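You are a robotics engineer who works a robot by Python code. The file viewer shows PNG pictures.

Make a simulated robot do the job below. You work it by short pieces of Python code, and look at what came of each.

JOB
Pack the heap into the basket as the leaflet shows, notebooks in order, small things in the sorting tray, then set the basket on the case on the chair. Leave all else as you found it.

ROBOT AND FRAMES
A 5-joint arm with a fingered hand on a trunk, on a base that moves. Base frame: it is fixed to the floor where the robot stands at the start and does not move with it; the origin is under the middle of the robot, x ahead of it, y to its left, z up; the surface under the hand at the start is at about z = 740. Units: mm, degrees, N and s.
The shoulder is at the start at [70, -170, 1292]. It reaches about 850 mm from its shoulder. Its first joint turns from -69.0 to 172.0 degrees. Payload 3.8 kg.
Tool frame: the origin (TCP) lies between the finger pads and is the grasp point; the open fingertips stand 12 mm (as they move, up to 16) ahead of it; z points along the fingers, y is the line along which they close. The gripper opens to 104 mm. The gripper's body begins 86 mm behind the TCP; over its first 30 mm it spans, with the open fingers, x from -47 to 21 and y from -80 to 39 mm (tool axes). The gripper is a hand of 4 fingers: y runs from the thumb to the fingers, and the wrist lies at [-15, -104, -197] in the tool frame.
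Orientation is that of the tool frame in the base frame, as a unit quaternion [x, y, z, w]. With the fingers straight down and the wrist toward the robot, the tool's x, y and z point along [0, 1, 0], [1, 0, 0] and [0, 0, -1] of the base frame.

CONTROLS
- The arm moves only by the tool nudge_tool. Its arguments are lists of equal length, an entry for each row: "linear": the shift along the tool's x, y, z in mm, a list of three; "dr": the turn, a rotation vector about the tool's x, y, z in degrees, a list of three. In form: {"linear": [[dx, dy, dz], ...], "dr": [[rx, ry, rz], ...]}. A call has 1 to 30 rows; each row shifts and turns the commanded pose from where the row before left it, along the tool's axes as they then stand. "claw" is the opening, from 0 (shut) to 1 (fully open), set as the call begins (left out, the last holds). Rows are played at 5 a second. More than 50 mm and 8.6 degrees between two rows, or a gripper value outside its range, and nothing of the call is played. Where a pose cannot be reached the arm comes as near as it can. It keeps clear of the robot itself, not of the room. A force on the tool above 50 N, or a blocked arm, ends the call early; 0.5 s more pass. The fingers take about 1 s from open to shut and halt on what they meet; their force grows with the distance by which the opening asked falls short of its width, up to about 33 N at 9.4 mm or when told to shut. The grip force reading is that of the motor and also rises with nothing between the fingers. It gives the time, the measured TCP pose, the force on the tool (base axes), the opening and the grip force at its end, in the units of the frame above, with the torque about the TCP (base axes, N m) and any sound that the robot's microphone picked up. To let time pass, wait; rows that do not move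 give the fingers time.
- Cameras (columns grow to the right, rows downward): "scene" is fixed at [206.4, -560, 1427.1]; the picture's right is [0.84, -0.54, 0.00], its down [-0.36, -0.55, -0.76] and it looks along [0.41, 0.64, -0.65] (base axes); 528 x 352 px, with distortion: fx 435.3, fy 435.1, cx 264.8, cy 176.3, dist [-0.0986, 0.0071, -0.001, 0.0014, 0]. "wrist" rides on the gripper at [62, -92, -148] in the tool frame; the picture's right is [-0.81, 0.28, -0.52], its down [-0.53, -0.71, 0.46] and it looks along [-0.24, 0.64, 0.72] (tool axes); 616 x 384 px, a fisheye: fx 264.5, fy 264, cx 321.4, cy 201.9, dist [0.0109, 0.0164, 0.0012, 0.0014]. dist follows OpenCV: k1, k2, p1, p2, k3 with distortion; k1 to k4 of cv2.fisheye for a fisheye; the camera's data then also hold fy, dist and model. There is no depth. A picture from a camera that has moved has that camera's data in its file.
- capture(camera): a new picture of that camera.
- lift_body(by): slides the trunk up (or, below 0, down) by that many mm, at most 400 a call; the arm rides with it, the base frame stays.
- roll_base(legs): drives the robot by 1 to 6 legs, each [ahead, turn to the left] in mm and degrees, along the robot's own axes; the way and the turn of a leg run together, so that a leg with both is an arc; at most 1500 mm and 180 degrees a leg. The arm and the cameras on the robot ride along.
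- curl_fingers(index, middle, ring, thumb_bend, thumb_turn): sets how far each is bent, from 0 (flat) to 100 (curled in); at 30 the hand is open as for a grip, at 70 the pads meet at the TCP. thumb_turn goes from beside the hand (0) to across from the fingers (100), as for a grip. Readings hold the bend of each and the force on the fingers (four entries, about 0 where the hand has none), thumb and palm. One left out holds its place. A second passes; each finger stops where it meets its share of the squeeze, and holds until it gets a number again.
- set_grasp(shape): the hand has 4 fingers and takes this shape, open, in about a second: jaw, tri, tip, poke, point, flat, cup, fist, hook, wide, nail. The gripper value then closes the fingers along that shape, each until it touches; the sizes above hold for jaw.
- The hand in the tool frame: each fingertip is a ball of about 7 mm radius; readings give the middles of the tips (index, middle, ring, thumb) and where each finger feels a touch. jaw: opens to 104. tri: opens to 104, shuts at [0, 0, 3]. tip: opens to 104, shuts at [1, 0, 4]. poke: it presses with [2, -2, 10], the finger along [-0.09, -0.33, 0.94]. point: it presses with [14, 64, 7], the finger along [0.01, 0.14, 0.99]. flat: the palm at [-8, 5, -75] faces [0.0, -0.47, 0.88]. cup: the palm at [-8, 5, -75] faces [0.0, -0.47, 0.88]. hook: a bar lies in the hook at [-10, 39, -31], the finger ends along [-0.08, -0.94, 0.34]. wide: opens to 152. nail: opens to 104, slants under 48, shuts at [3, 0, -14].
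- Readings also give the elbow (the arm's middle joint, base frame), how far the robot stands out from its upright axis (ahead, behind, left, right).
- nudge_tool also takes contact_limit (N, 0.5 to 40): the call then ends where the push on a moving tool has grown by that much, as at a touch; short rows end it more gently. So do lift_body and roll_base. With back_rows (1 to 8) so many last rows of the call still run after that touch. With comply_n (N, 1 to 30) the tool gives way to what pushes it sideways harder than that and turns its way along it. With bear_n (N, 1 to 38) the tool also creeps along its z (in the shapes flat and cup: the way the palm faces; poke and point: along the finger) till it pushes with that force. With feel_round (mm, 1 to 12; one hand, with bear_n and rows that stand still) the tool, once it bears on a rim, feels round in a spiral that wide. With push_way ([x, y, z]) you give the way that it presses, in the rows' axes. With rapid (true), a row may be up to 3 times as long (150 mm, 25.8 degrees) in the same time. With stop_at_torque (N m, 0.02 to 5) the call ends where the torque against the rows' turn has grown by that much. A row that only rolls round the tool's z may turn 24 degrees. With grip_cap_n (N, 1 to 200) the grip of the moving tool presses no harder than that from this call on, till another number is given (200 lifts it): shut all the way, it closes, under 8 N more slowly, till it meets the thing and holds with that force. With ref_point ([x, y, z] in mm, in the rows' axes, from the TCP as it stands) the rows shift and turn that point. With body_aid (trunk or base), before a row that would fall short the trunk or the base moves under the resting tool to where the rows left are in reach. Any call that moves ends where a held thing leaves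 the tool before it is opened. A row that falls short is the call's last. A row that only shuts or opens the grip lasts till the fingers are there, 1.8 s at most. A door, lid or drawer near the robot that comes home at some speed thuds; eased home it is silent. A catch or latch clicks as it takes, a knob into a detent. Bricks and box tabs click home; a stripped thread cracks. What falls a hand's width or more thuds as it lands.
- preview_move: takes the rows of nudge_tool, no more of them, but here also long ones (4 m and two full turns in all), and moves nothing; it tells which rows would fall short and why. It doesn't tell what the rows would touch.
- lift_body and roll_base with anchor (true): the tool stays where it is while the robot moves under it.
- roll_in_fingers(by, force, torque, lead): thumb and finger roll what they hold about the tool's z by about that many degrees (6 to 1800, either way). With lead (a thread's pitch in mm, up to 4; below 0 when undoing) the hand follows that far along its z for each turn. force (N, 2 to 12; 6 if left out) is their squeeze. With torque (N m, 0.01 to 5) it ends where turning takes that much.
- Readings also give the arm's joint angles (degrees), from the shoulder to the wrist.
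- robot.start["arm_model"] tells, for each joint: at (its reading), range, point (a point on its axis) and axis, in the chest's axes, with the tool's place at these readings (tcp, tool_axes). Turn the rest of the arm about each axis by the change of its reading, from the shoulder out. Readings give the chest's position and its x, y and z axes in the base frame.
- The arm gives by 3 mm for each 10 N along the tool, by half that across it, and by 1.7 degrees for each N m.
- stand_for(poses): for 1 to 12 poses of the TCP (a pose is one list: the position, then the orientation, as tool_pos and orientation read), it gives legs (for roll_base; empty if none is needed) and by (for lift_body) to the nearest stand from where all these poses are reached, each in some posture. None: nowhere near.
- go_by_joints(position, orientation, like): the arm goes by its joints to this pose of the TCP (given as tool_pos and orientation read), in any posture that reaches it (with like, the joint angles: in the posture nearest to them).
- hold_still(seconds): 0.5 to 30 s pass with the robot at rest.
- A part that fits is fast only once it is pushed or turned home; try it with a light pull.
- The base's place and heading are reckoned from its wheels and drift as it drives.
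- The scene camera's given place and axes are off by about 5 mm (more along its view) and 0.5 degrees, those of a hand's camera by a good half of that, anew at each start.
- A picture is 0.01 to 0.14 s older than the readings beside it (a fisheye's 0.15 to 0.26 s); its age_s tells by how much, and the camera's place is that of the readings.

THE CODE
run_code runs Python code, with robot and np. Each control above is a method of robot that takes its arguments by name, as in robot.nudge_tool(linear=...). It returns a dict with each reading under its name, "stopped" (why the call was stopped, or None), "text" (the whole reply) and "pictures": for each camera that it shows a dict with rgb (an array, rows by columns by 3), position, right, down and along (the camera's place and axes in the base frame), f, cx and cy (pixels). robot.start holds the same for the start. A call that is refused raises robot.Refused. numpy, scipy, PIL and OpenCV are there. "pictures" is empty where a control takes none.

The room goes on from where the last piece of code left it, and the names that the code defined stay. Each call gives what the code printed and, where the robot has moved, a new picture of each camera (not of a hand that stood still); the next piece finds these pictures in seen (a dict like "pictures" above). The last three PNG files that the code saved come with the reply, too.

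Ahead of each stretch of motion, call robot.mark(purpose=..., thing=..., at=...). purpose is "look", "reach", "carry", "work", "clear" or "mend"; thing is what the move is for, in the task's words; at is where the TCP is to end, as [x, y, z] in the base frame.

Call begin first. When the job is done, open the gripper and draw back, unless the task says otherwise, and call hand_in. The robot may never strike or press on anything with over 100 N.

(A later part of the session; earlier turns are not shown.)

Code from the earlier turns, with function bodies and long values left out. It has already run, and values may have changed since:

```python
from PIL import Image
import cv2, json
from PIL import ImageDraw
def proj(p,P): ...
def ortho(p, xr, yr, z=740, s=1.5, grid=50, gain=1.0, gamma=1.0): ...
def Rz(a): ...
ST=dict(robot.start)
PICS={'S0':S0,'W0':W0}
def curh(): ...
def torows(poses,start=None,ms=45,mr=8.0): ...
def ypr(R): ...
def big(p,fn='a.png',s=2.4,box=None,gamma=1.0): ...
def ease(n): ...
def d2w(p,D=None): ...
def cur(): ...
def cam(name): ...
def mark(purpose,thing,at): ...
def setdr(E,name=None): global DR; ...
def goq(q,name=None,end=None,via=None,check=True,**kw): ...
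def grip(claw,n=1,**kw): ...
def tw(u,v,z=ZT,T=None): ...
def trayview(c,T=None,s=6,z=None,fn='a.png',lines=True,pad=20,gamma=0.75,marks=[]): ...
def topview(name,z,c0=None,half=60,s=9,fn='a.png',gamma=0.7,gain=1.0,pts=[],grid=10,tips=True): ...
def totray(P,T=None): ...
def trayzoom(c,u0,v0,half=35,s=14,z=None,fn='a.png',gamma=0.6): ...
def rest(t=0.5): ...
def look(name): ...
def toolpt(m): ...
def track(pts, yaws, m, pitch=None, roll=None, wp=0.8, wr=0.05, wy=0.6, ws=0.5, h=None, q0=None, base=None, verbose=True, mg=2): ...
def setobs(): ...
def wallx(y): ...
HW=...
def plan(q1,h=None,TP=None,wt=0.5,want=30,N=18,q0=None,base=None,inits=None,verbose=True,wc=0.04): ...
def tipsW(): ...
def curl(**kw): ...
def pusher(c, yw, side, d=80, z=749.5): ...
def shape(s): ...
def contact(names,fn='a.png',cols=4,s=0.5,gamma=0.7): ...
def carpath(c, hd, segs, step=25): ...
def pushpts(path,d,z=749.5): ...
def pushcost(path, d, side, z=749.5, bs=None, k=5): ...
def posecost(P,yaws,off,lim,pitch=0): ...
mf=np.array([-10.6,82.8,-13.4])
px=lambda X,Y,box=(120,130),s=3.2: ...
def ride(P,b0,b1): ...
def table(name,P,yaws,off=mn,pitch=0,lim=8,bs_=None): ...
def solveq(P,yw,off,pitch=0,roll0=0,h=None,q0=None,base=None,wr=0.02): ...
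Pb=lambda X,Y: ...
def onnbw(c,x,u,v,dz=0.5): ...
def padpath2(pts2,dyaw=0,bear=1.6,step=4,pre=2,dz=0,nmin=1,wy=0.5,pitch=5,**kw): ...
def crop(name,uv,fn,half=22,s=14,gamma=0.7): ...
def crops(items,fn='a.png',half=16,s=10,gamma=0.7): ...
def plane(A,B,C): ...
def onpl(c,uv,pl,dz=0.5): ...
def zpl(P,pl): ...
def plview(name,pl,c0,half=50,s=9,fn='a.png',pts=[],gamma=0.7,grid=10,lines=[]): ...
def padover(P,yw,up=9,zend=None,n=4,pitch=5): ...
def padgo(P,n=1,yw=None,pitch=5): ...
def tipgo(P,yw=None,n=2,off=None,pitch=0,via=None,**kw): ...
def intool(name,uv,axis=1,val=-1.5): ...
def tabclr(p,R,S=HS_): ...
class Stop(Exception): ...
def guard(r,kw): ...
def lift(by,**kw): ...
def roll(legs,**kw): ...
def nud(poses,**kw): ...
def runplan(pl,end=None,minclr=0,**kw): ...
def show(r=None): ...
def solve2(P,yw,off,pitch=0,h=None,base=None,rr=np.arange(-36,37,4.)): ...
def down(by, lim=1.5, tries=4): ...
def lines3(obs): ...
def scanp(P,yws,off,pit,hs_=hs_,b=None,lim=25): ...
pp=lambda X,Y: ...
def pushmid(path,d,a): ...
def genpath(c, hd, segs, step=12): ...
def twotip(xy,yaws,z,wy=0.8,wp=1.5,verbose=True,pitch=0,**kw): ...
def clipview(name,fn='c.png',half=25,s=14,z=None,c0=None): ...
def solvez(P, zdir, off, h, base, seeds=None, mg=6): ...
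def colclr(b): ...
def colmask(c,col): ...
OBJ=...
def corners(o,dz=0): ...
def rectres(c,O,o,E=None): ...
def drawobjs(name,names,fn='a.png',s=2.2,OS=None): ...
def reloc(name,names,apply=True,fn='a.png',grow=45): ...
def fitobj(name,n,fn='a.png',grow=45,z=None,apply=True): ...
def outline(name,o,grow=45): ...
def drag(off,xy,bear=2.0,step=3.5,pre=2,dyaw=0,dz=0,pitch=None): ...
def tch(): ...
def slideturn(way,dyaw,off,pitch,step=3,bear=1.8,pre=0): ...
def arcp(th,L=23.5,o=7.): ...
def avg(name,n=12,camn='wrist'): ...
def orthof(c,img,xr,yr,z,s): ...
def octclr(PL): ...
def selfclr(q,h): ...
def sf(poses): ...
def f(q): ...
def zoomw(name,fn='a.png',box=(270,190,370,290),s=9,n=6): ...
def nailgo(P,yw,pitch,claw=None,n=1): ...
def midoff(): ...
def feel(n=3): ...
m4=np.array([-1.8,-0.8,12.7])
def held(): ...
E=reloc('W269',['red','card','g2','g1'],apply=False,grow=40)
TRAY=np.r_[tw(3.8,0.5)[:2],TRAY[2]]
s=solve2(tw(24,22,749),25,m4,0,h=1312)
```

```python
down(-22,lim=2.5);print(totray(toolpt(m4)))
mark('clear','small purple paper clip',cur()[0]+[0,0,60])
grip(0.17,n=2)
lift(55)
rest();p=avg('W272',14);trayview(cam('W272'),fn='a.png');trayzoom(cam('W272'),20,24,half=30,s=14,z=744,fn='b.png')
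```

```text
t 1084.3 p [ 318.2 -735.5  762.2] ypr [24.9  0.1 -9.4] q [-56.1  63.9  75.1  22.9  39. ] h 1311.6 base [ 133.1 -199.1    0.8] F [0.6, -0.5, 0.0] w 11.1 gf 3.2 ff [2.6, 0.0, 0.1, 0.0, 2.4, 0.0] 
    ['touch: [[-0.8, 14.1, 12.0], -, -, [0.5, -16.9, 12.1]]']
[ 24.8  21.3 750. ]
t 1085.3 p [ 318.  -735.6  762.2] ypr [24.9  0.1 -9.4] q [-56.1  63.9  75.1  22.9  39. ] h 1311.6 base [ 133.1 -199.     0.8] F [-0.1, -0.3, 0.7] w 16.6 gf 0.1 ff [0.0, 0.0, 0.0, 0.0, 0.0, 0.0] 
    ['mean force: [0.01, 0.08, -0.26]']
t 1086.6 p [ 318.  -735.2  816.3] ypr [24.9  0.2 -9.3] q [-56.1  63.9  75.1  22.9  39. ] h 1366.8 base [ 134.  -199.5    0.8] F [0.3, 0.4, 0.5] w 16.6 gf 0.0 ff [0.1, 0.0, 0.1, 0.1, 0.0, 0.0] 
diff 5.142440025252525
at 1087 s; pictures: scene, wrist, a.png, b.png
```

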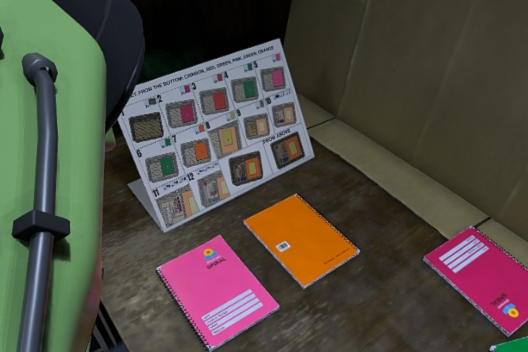

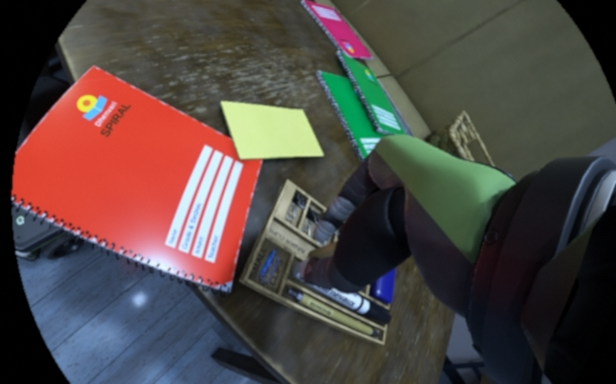

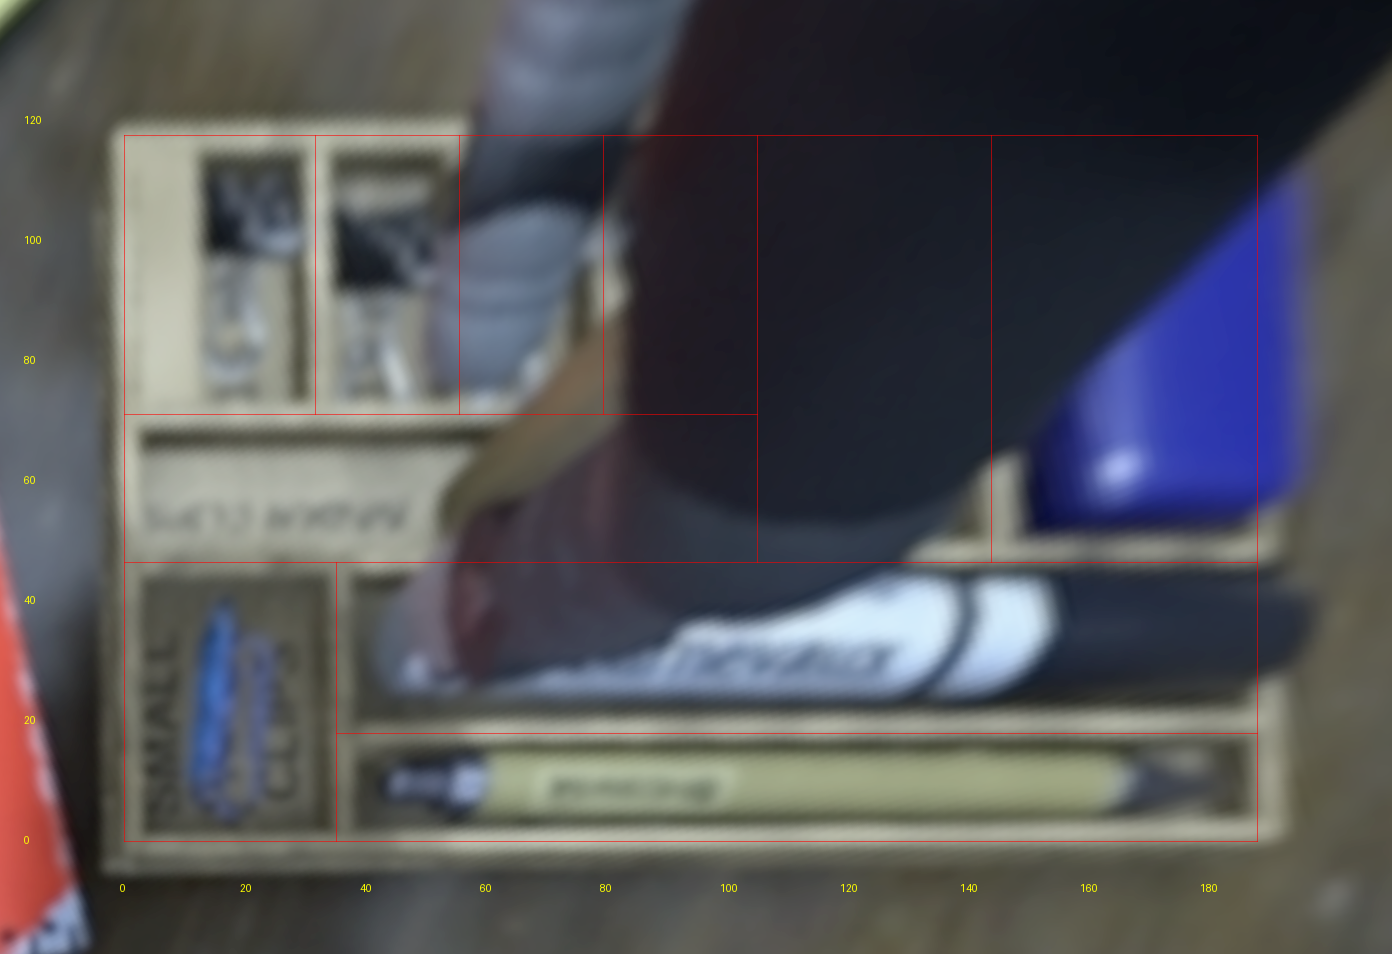

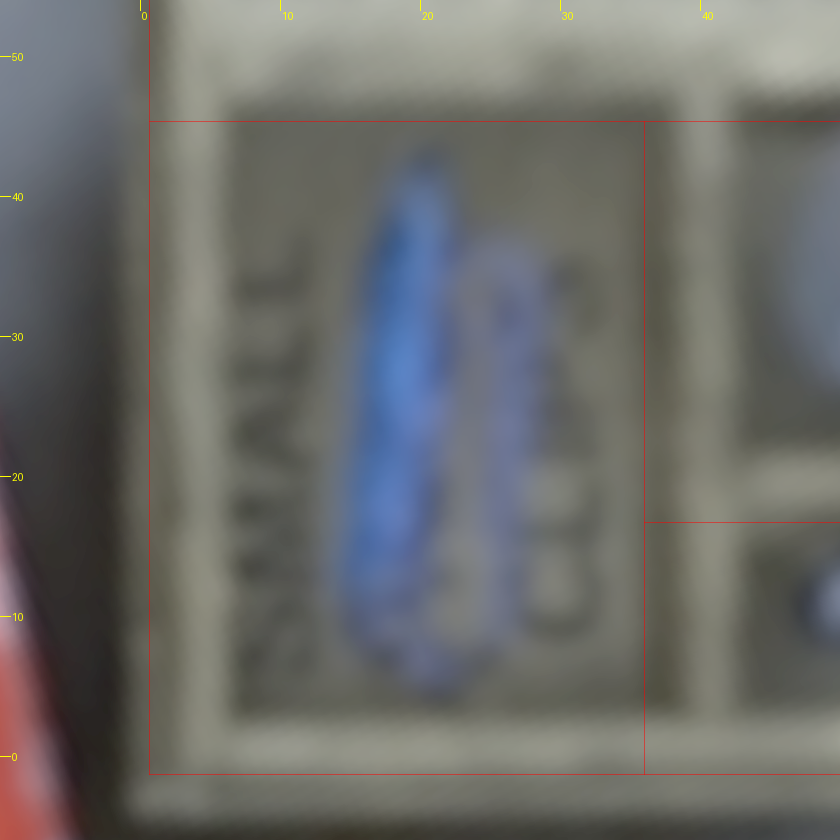

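```python
cand=[]
for k in PICS:
    if not k.startswith('W') or 'st' not in PICS[k]: continue
    st=PICS[k]['st'];p=d2w(st['tool_pos'],PICS[k].get('DR',np.zeros(3)))
    if st['clock']>600 and st['clock']<800: cand.append(k);print(k,st['clock'],p.round(),st['gripper_width'],end=' | ')
def tzs(k,T,half=28,s=7):
    c=cam(k);u=np.arange(19-half,19+half,1/s);v=np.arange(22+half,22-half,-1/s)
    P=np.stack(np.broadcast_arrays(u[None,:],v[:,None],np.full((1,1),746.)),-1)@Rz(T[2]).T+[T[0],T[1],0]
    uv=proj(c,P).astype(np.float32);o=cv2.remap(c['rgb'],uv[...,0],uv[...,1],cv2.INTER_CUBIC);im=Image.fromarray((255*(o/255.)**0.6).astype(np.uint8));ImageDraw.Draw(im).text((3,3),k,fill='yellow');return im
ks=[k for k in cand if np.hypot(*(d2w(PICS[k]['st']['tool_pos'],PICS[k]['DR'])[:2]-[330,-730]))<170 and PICS[k]['st']['clock']>660][-9:]
T0=np.array([286.5,-724,-62.6]);M=Image.new('RGB',(392*3,392*3))
for i,k in enumerate(ks): M.paste(tzs(k,T0),((i%3)*392,(i//3)*392))
M.save('a.png')
```

```text
W161 601.7 [ 512. -586.  753.] 3.2 | W162 603.2 [ 511. -585.  779.] 3.8 | W163 607.4 [ 451. -767.  731.] 0.4 | W164 609.5 [ 454. -767.  816.] 0.0 | W165 613.5 [ 523. -606.  832.] 0.0 | W166 616.4 [ 499. -613.  773.] 96.0 | W167 622.8 [ 510. -632.  796.] 95.8 | W168 626.5 [ 536. -609.  776.] 21.6 | W169 630.8 [ 536. -612.  753.] 0.0 | W170 634.6 [ 404. -813.  794.] 0.0 | W171 638.7 [ 403. -812.  797.] 9.8 | W172 646.2 [ 603. -530.  778.] 0.2 | W173 654.7 [ 435. -568.  754.] 96.0 | W174 656.9 [ 484. -572.  774.] 96.0 | W175 656.9 [ 484. -572.  774.] 96.0 | W176 659.0 [ 483. -571.  751.] 0.0 | W177 662.4 [ 433. -551.  749.] 0.0 | W178 664.9 [ 408. -545.  745.] 95.9 | W179 667.6 [ 409. -547.  818.] 95.9 | W180 673.7 [ 420. -503.  764.] 17.8 | W181 676.8 [ 422. -500.  738.] 18.3 | W182 679.1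 [ 421. -500.  738.] 4.6 | W183 681.5 [ 421. -500.  751.] 4.6 | W184 685.5 [ 409. -811.  800.] 3.9 | W185 689.1 [ 410. -810.  759.] 4.7 | W186 692.7 [ 406. -815.  795.] 14.1 | W187 700.7 [ 608. -361.  783.] 0.2 | W188 704.7 [ 615. -361.  753.] 0.2 | W189 710.7 [ 649. -427.  751.] 0.0 | W190 714.6 [ 669. -473.  794.] 0.0 | W191 718.1 [ 654. -440.  754.] 95.9 | W192 720.6 [ 650. -437.  751.] 0.0 | W193 727.7 [ 721. -429.  777.] 19.6 | W194 730.6 [ 726. -426.  751.] 17.1 | W195 732.8 [ 726. -426.  752.] 0.0 | W196 740.8 [ 664. -446.  752.] 0.0 | W197 745.0 [ 666. -447.  784.] 90.7 | W198 749.0 [ 733. -418.  776.] 16.7 | W199 751.8 [ 735. -422.  756.] 16.7 | W200 754.9 [ 734. -420.  755.] 0.0 | W201 761.1 [ 307. -735.  795.] 0.0 | W202 767.8 [ 307. -734.  805.] 10.0 | W203 773.1 [ 672. -455.  794.] 97.5 | W204 781.7 [ 654. -349.  755.] 94.9 | W205 787.6 [ 566. -139.  751.] 94.2 | W206 790.3 [464. -70. 751.] 90.3 | W207 799.6 [ 498. -576.  775.] 54.9 |
at 1087 s; pictures: a.png
```

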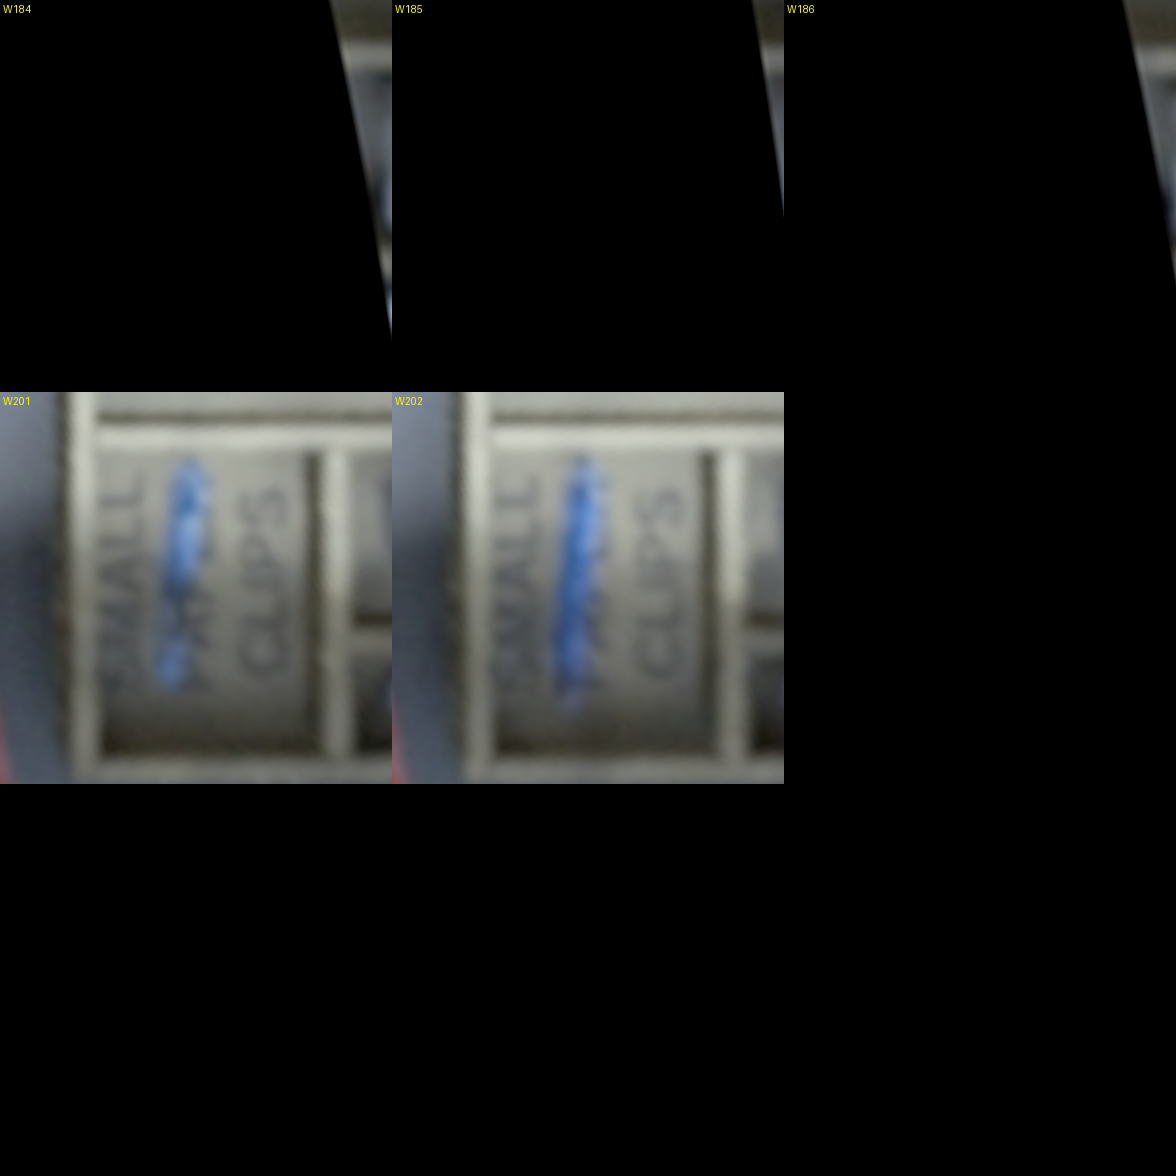

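```python
print(mf,wallx(np.array([-374.])),HW.round().tolist())
for x in (928,780,630):
    print(x);scanp([x,-372,753],[-8,-4,0,4],mf,-4,hs_=np.arange(1100,1400,20.),lim=15)
c=cam('W269');ortho(c,(560,1000),(-760,-240),z=751,s=2.2,grid=50,gamma=0.8).save('a.png')
print([ (k,np.round(d2w(PICS[k]['st']['tool_pos'],PICS[k]['DR']))) for k in ('W203','W204','W207','W208')])
```

```text
[-10.6  82.8 -13.4] [990.5] [[-38.0, 92.0, -6.0], [-38.0, 45.0, -5.0], [-38.0, 0.0, 12.0], [-38.0, -45.0, -5.0], [-38.0, -92.0, -6.0], [15.0, 92.0, -6.0], [15.0, 45.0, -5.0], [15.0, 0.0, 12.0], [15.0, -45.0, -5.0], [15.0, -92.0, -6.0], [92.0, -92.0, -148.0], [62.0, -122.0, -148.0], [62.0, -92.0, -123.0], [-47.0, -80.0, -100.0], [-47.0, 50.0, -70.0]]
928
  pit -4 yaw -8 [(1100, 4), (1140, 4), (1180, 5), (1220, 5)]
  pit -4 yaw -4 [(1100, 1), (1140, 1), (1180, 1), (1220, 2)]
  pit -4 yaw 0 [(1100, -1), (1140, -1), (1180, -1), (1220, -1)]
  pit -4 yaw 4 [(1100, -4), (1140, -4), (1180, -4), (1220, -4)]
780
  pit -4 yaw -8 [(1100, 4), (1140, 4), (1180, 4), (1220, 4), (1260, 5), (1300, 5), (1340, 5), (1380, 5)]
  pit -4 yaw -4 [(1100, 1), (1140, 1), (1180, 1), (1220, 1), (1260, 1), (1300, 1), (1340, 2), (1380, 2)]
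  pit -4 yaw 0 [(1100, -1), (1140, -1), (1180, -1), (1220, -1), (1260, -1), (1300, -1), (1340, -1), (1380, 0)]
  pit -4 yaw 4 [(1100, -4), (1140, -4), (1180, -4), (1220, -4), (1260, -4), (1300, -4), (1340, -4), (1380, -3)]
630
  pit -4 yaw -8 [(1100, 4), (1140, 4), (1180, 5), (1220, 5), (1260, 5), (1300, 5), (1340, 5), (1380, 5)]
  pit -4 yaw -4 [(1100, 1), (1140, 1), (1180, 1), (1220, 1), (1260, 1), (1300, 2), (1340, 2), (1380, 2)]
  pit -4 yaw 0 [(1100, -1), (1140, -1), (1180, -1), (1220, -1), (1260, -1), (1300, -1), (1340, 0), (1380, 0)]
  pit -4 yaw 4 [(1100, -5), (1140, -4), (1180, -4), (1220, -4), (1260, -4), (1300, -4), (1340, -3), (1380, -3)]
[('W203', array([ 672., -455.,  794.])), ('W204', array([ 654., -349.,  755.])), ('W207', array([ 498., -576.,  775.])), ('W208', array([ 554., -483.,  755.]))]
at 1087 s; pictures: a.png
```

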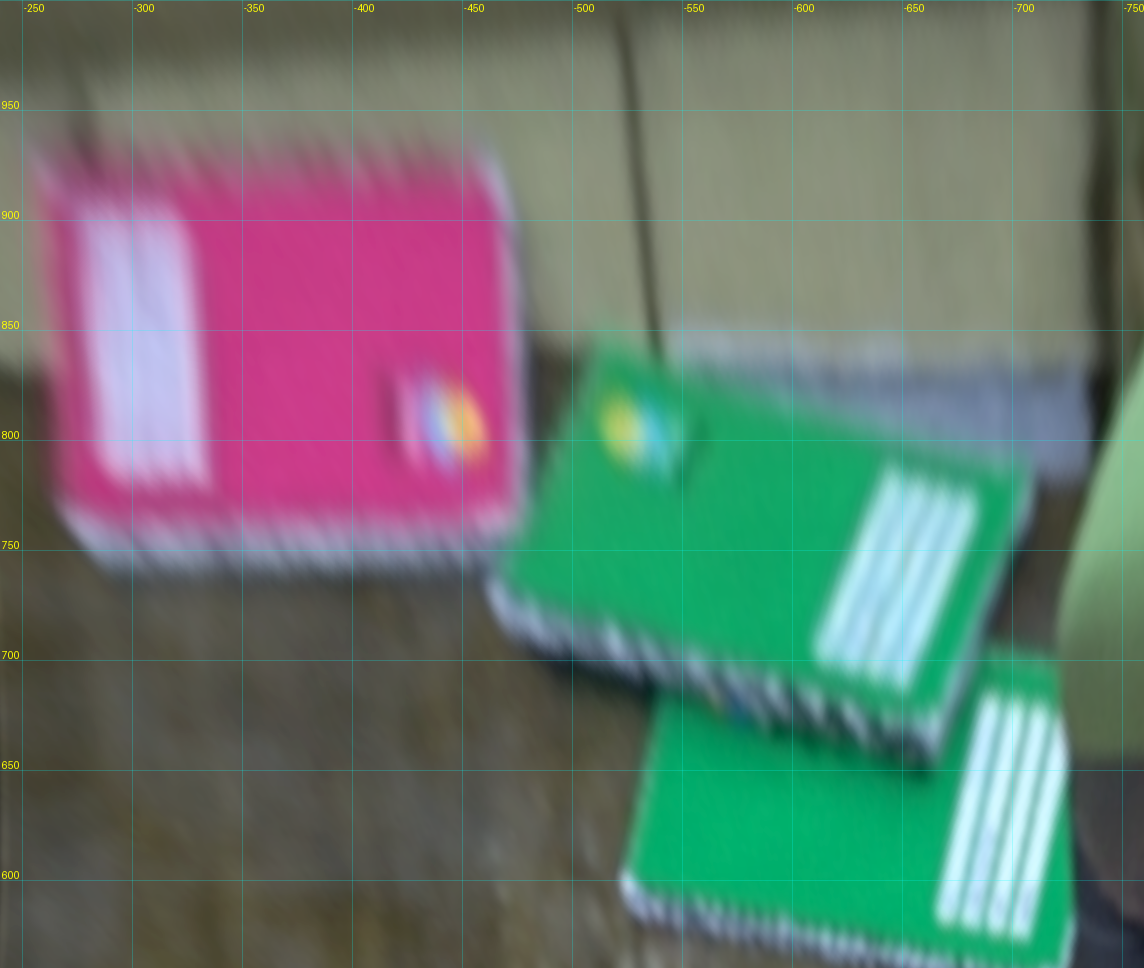

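```python
ortho(cam('W203'),(640,940),(-600,-300),z=752,s=3,grid=20,gamma=0.8).save('a.png');big(PICS['W203'],'b.png',2,gamma=0.8);big(PICS['W207'],'c.png',2,gamma=0.8)
```

```text
at 1087 s; pictures: a.png, b.png, c.png
```

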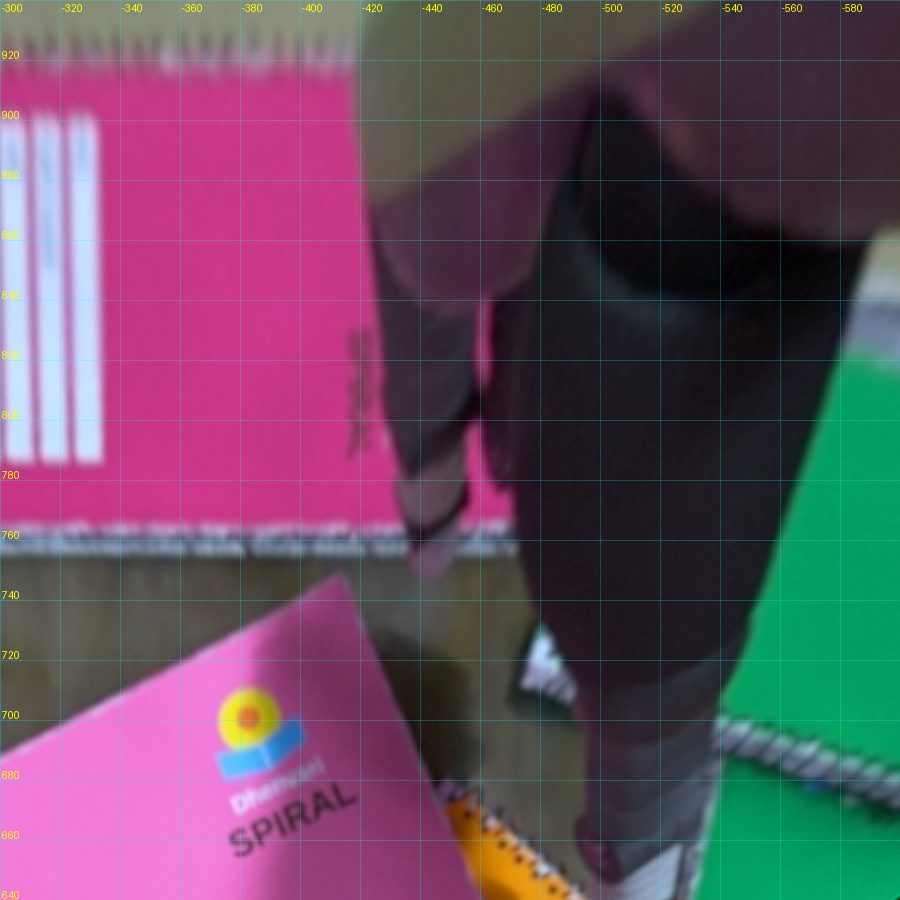

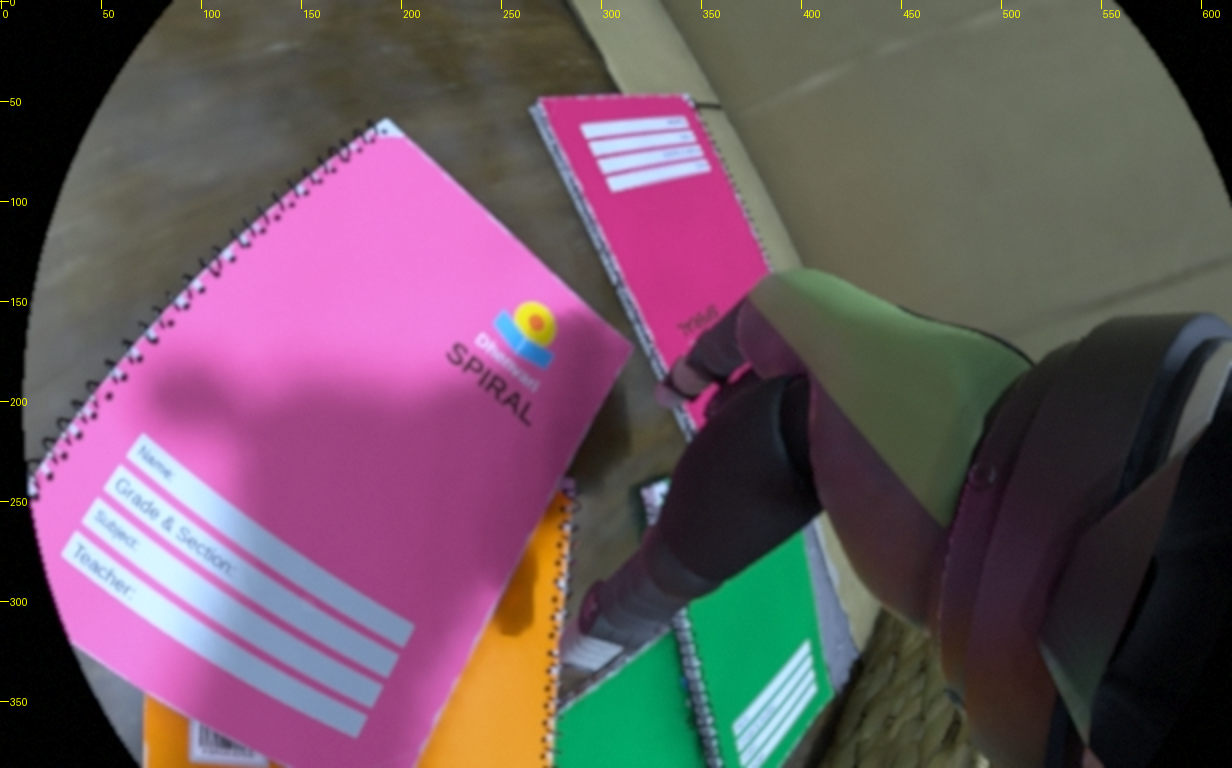

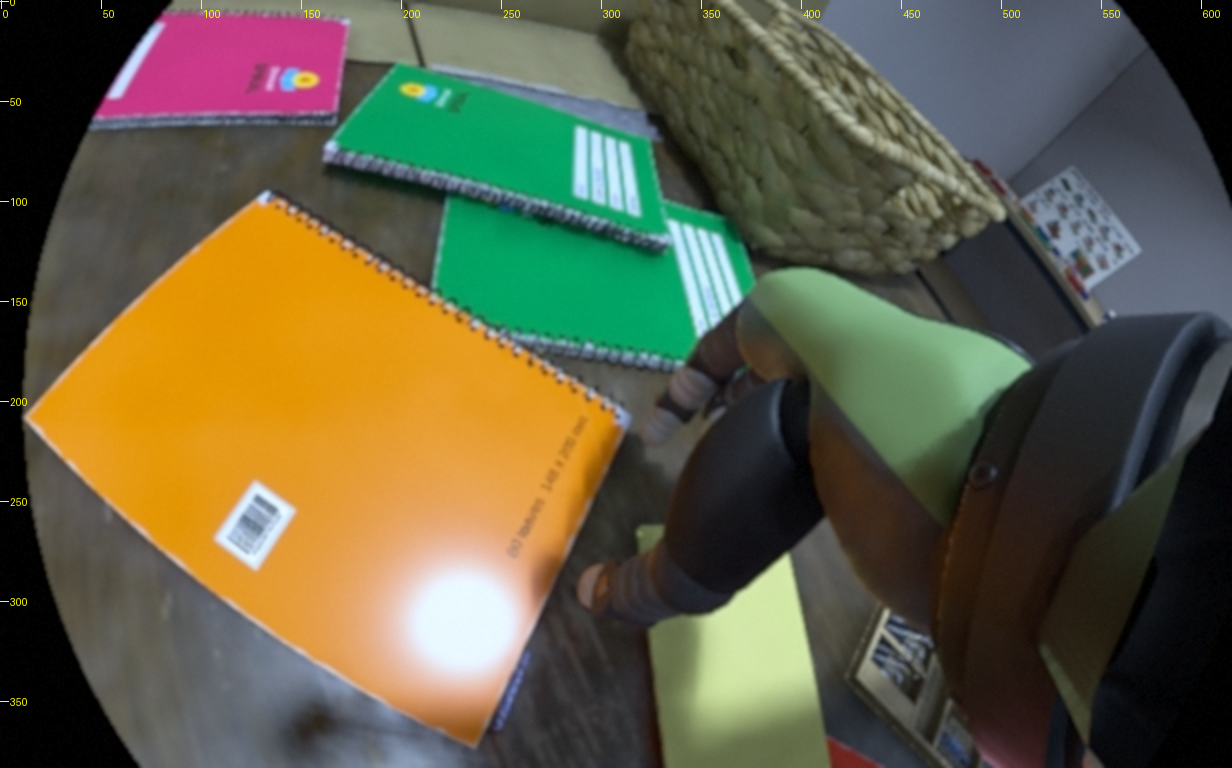

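```python
hK=1205
s=solve2((930,-374,754),-2,mf,-4,h=hK);qK=s[0]
pl=plan(qK,TP=HW,want=30)
mark('reach','crimson notebook',s[1])
lift(25);pl=plan(qK,TP=HW,want=30,verbose=False)
runplan(pl,minclr=15,claw=1.0,grip_cap_n=25);shape('wide')
lift(hK+45-curh())
rest();p=avg('W273',6);E=reloc('W273',['crimson','orange','pink'],apply=False,grow=30)
topview('W273',753,c0=(870,-370),half=130,s=3.6,fn='b.png',tips=False,grid=20,pts=list(tipsW()));print(tipsW(),ST['fingertips'])
```

```text
solveq q [ 47.   1.  40. -54.   2.] ypr [-2.  -4.   0.3] err 0.0 m 24
plan h 1366 clear 21 (ends 19 49) arm 168 tilt 11.0 margin 9.9 cost [298, 182, 184] [(318, -736, 816, 24), (409, -706, 828, 10), (441, -671, 814, -9), (496, -635, 810, -23), (564, -594, 812, -29), (642, -549, 821, -26), (721, -497, 840, -20), (792, -434, 868, -11), (847, -360, 908, -2)]
t 1088.1 p [ 318.5 -735.9  841.5] ypr [24.9 -0.1 -9.2] q [-56.2  64.1  75.2  23.   39.2] h 1392.2 base [ 133.1 -200.     0.8] F [-0.4, -1.2, -0.9] w 16.6 gf 0.0 ff [0.0, 0.1, 0.0, 0.1, 0.0, 0.1] 
rows 19
t 1092.5 p [ 846.  -357.8  933. ] ypr [-1.8 -3.9  0.3] q [ 46.7   1.2  40.5 -54.2   2. ] h 1392.2 base [ 133.  -199.5    0.8] F [0.5, 1.1, 0.0] w 102.9 gf 0.1 ff [0.1, 0.0, 0.0, 0.1, 0.0, 0.0] 
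t 1093.4 p [ 847.6 -357.5  932.7] ypr [-1.8 -3.9  0.3] q [ 46.8   1.2  40.2 -54.    2.1] h 1392.2 base [ 133.1 -198.8    0.8] F [0.1, -0.5, 0.2] w 150.3 gf 0.1 ff [0.0, 0.0, 0.1, 0.0, 0.0, 0.0] 
t 1095.4 p [ 846.4 -358.1  791.1] ypr [-1.8 -4.   0.2] q [ 46.7   1.2  40.6 -54.3   2.1] h 1249.0 base [ 134.  -197.1    0.8] F [-0.1, 0.3, -0.7] w 151.7 gf 0.0 ff [0.0, 0.0, 0.1, 0.0, 0.0, 0.0] 
diff 5.022048047438672
reloc shift [-1.6  1.3 -0.6] at [ 828.3 -345.8] inliers {'crimson': 302} 0.87
[[ 930.5 -355.2  800.9]
 [ 929.1 -371.5  798.6]
 [ 929.  -389.1  803. ]
 [ 763.7 -354.9  811.9]] [[5.5, 83.3, -15.3], [-10.8, 82.5, -13.0], [-28.4, 82.7, -17.5], [0.5, -83.8, -14.9]]
at 1096 s; pictures: scene, wrist, a.png, b.png
```

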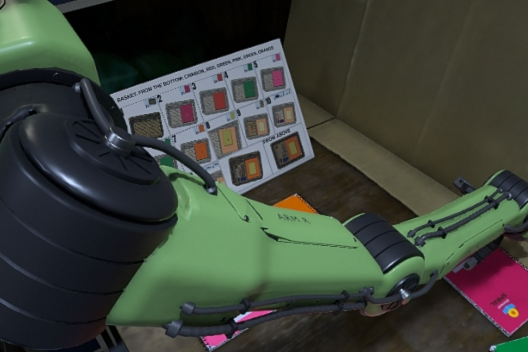

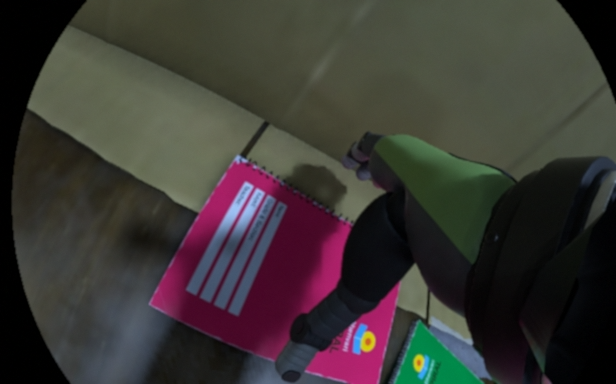

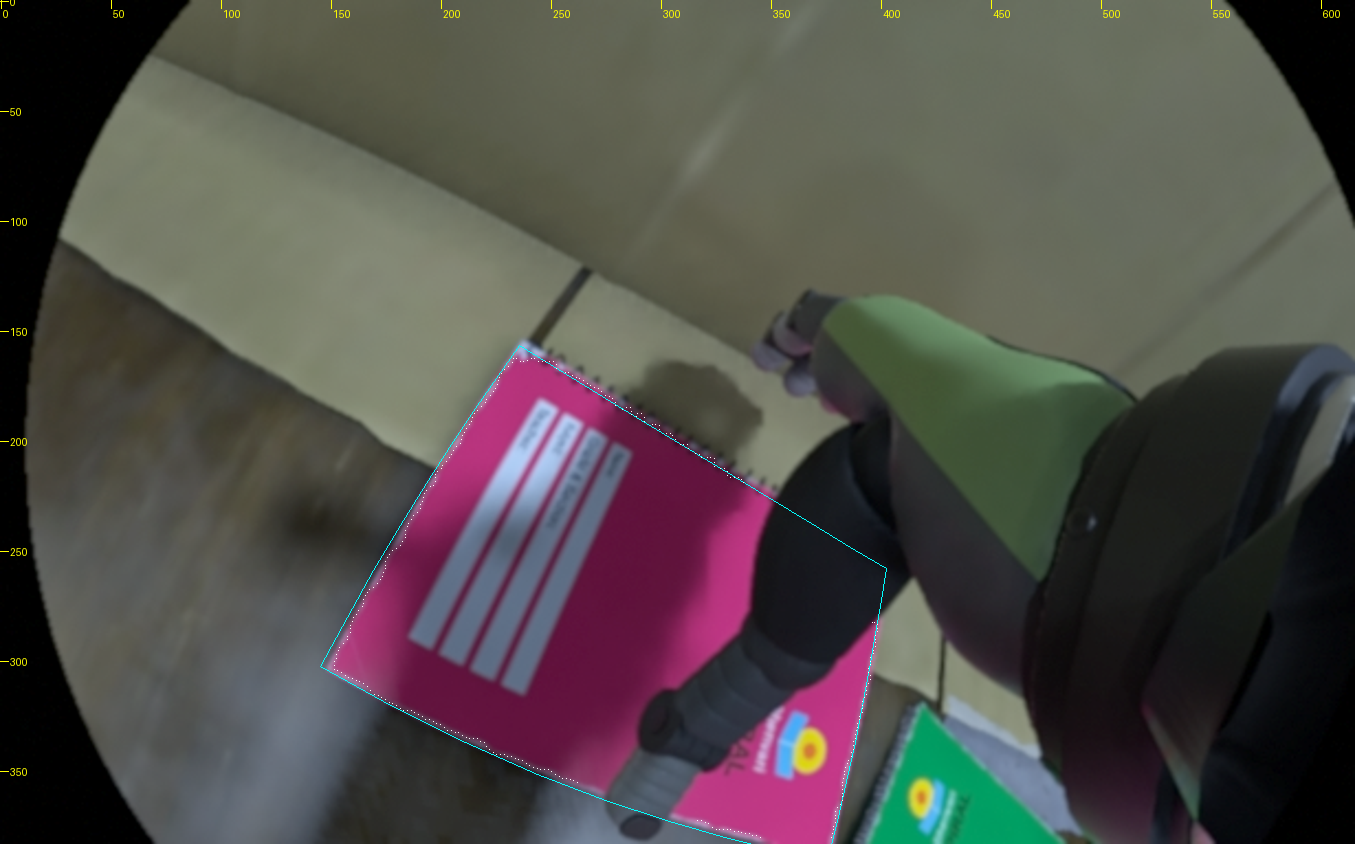

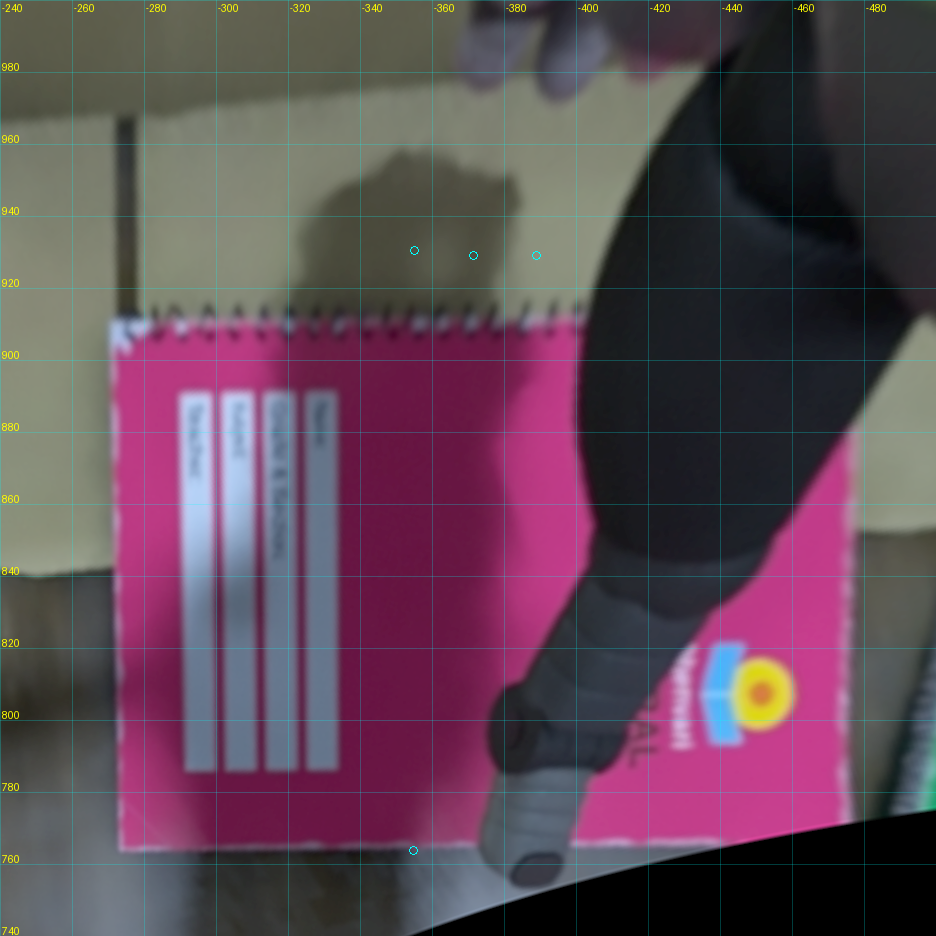

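```python
tipgo([927,-373,toolpt(mf)[2]-22],yw=-4,n=2,off=mf,pitch=-4)
down(-30,lim=2);tch();print(tipsW())
```

```text
t 1096.7 p [ 843.3 -356.3  770.4] ypr [-3.9 -4.1  2. ] q [ 47.2   1.2  35.  -49.2   4.8] h 1250.8 base [ 133.3 -198.5    0.8] F [0.5, 0.5, -1.1] w 151.7 gf 0.0 ff [0.1, 0.0, 0.0, 0.1, 0.0, 0.1] 
t 1099.1 p [ 844.4 -356.7  744.4] ypr [-3.9 -3.8  1.9] q [ 47.3   1.2  34.8 -49.    4.8] h 1224.1 base [ 134.4 -199.1    0.8] F [-0.2, -0.5, 0.9] w 151.7 gf 0.0 ff [0.0, 0.1, 0.0, 0.0, 0.0, 0.1] STOP the force on the tool changed by as much as was asked; the commanded pose is now the measured one
t 1100.1 p [ 845.8 -357.7  743.7] ypr [-4.  -3.7  1.7] q [ 47.2   1.2  35.5 -49.4   4.8] h 1221.3 base [ 133.4 -199.8    0.8] F [0.6, -0.3, 1.5] w 151.7 gf 0.0 ff [0.1, 1.4, 0.0, 0.0, 0.0, 0.1] STOP the force on the tool changed by as much as was asked; the commanded pose is now the measured one
    ['touch: [-, [-15.1, 87.0, -6.1], -, -]']
tips [5.5, 83.3, -15.3] [0.5, -83.8, -14.9] bend [14.0, 16.0, 13.0, 0.0, 100.0] ff [0.1, 1.4, 0.0, 0.0, 0.0, 0.1] F [0.6, -0.3, 1.5] ['touch: [-, [-15.1, 87.0, -6.1], -, -]'] [[930.1, -358.5, 753.8], [763.4, -351.9, 763.9]]
[[ 930.1 -358.5  753.8]
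 [ 928.  -374.8  751.4]
 [ 927.2 -392.3  755. ]
 [ 763.4 -351.9  763.9]]
at 1100 s; pictures: scene, wrist
```

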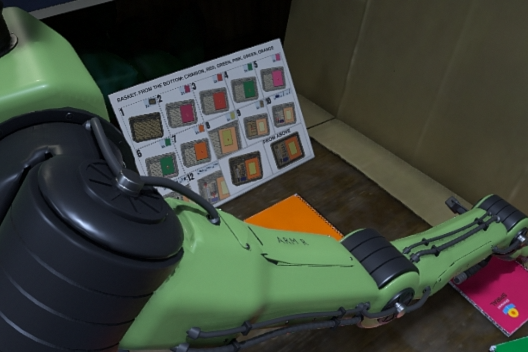

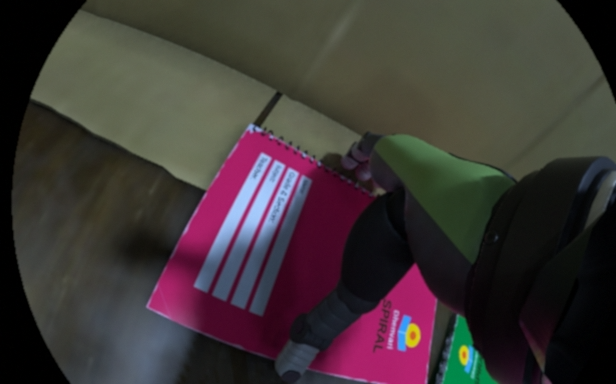

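```python
mark('carry','crimson notebook',(540,-345,742))
def pull(way,yaws,off=mf,pitch=-4,step=16,lim=None,**kw):
    P0=toolpt(off);e=ypr(cur()[1]);W=np.vstack([P0,way]);Y=np.r_[e[0],yaws];S=np.r_[0,np.cumsum(np.linalg.norm(np.diff(W,axis=0),axis=1))]
    n=max(2,int(np.ceil(S[-1]/step))+1);s=np.array(ease(n))*S[-1];pts=np.stack([np.interp(s,S,W[:,k]) for k in range(3)],1)
    ps,Q=track(pts,np.interp(s,S,Y),off,pitch=pitch,roll=e[2],wp=0.8,wr=0.01,wy=0.5,verbose=False)
    L,D=torows(ps);tx=robot.preview_move(linear=L[:30],dr=D[:30])['text']
    if 'short' in tx: raise Stop(tx)
    if lim: kw['contact_limit']=lim
    r=nud(ps,**kw);print('tip',toolpt(off),[l for l in ST['text'].split('\n') if l.startswith('touch')]);return r
pull([(921,-374.5,753),(850,-367,753),(836,-365.7,752.6),(820,-364.3,749.9),(790,-362,749.7)],[-4]*5,step=11)
look('W274');fitobj('W274','crimson',grow=160)
```

```text
t 1103.4 p [ 706.7 -342.4  743.2] ypr [-3.9 -3.7  3. ] q [ 16.6   0.2  87.8 -71.    5.9] h 1221.3 base [ 133.5 -199.8    0.8] F [0.9, -1.0, 2.8] w 151.7 gf 0.1 ff [0.0, 1.9, 0.5, 0.1, 0.0, 0.1] 
    ['touch: [-, [-12.2, 80.0, -9.3], [-29.6, 79.8, -13.2], -]']
tip [ 789.2 -359.3  750.6] ['touch: [-, [-12.2, 80.0, -9.3], [-29.6, 79.8, -13.2], -]']
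crimson [ 737.2 -343.3  -83.9] moved [-99.3  30.7 -84. ] n 302 inl 0.65
at 1104 s; pictures: scene, wrist, a.png
```

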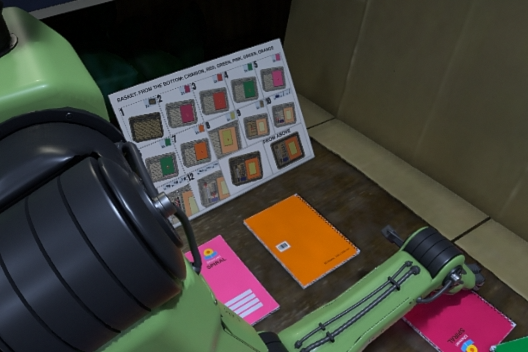

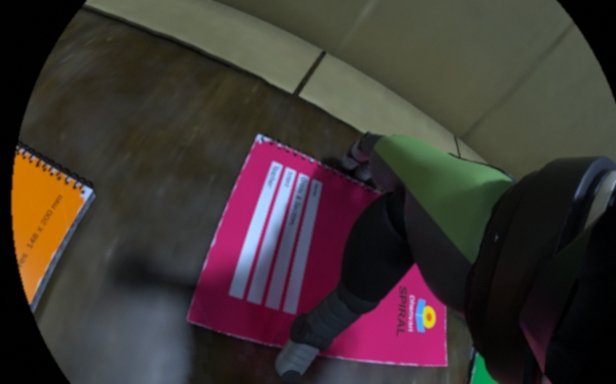

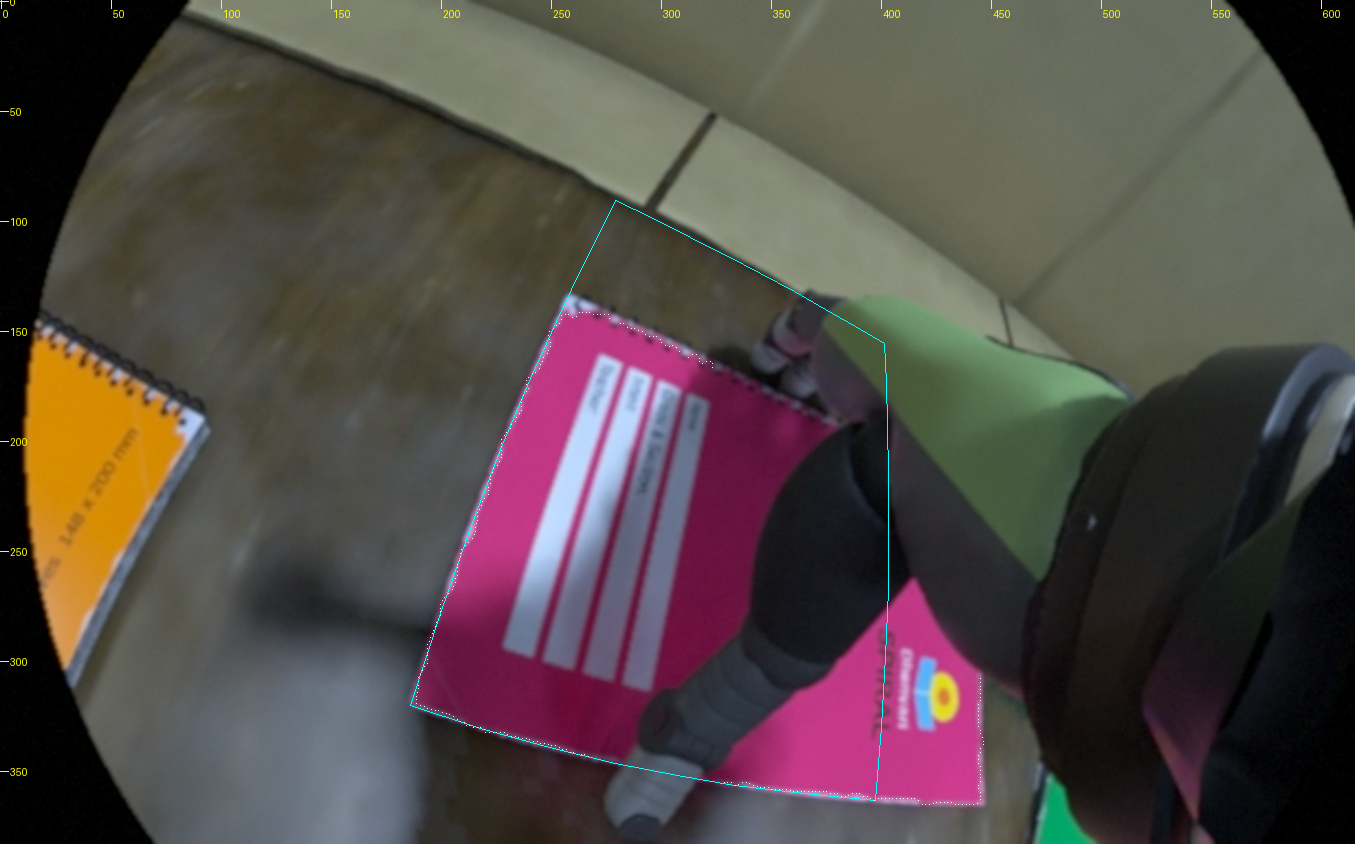

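```python
OBJ['crimson']=[710,-375,5,145.7,206.5,749.3,'crimson'];fitobj('W274','crimson',grow=30)
topview('W274',750,c0=(720,-400),half=150,s=3.2,fn='b.png',tips=False,grid=20,pts=list(tipsW()));print(corners('crimson').round())
```

```text
crimson [ 710.  -376.6    6.1] moved [ 0.  -1.6  1.1] n 302 inl 0.82
[[ 772. -266.  749.]
 [ 793. -472.  749.]
 [ 649. -487.  749.]
 [ 627. -282.  749.]]
at 1104 s; pictures: a.png, b.png
```

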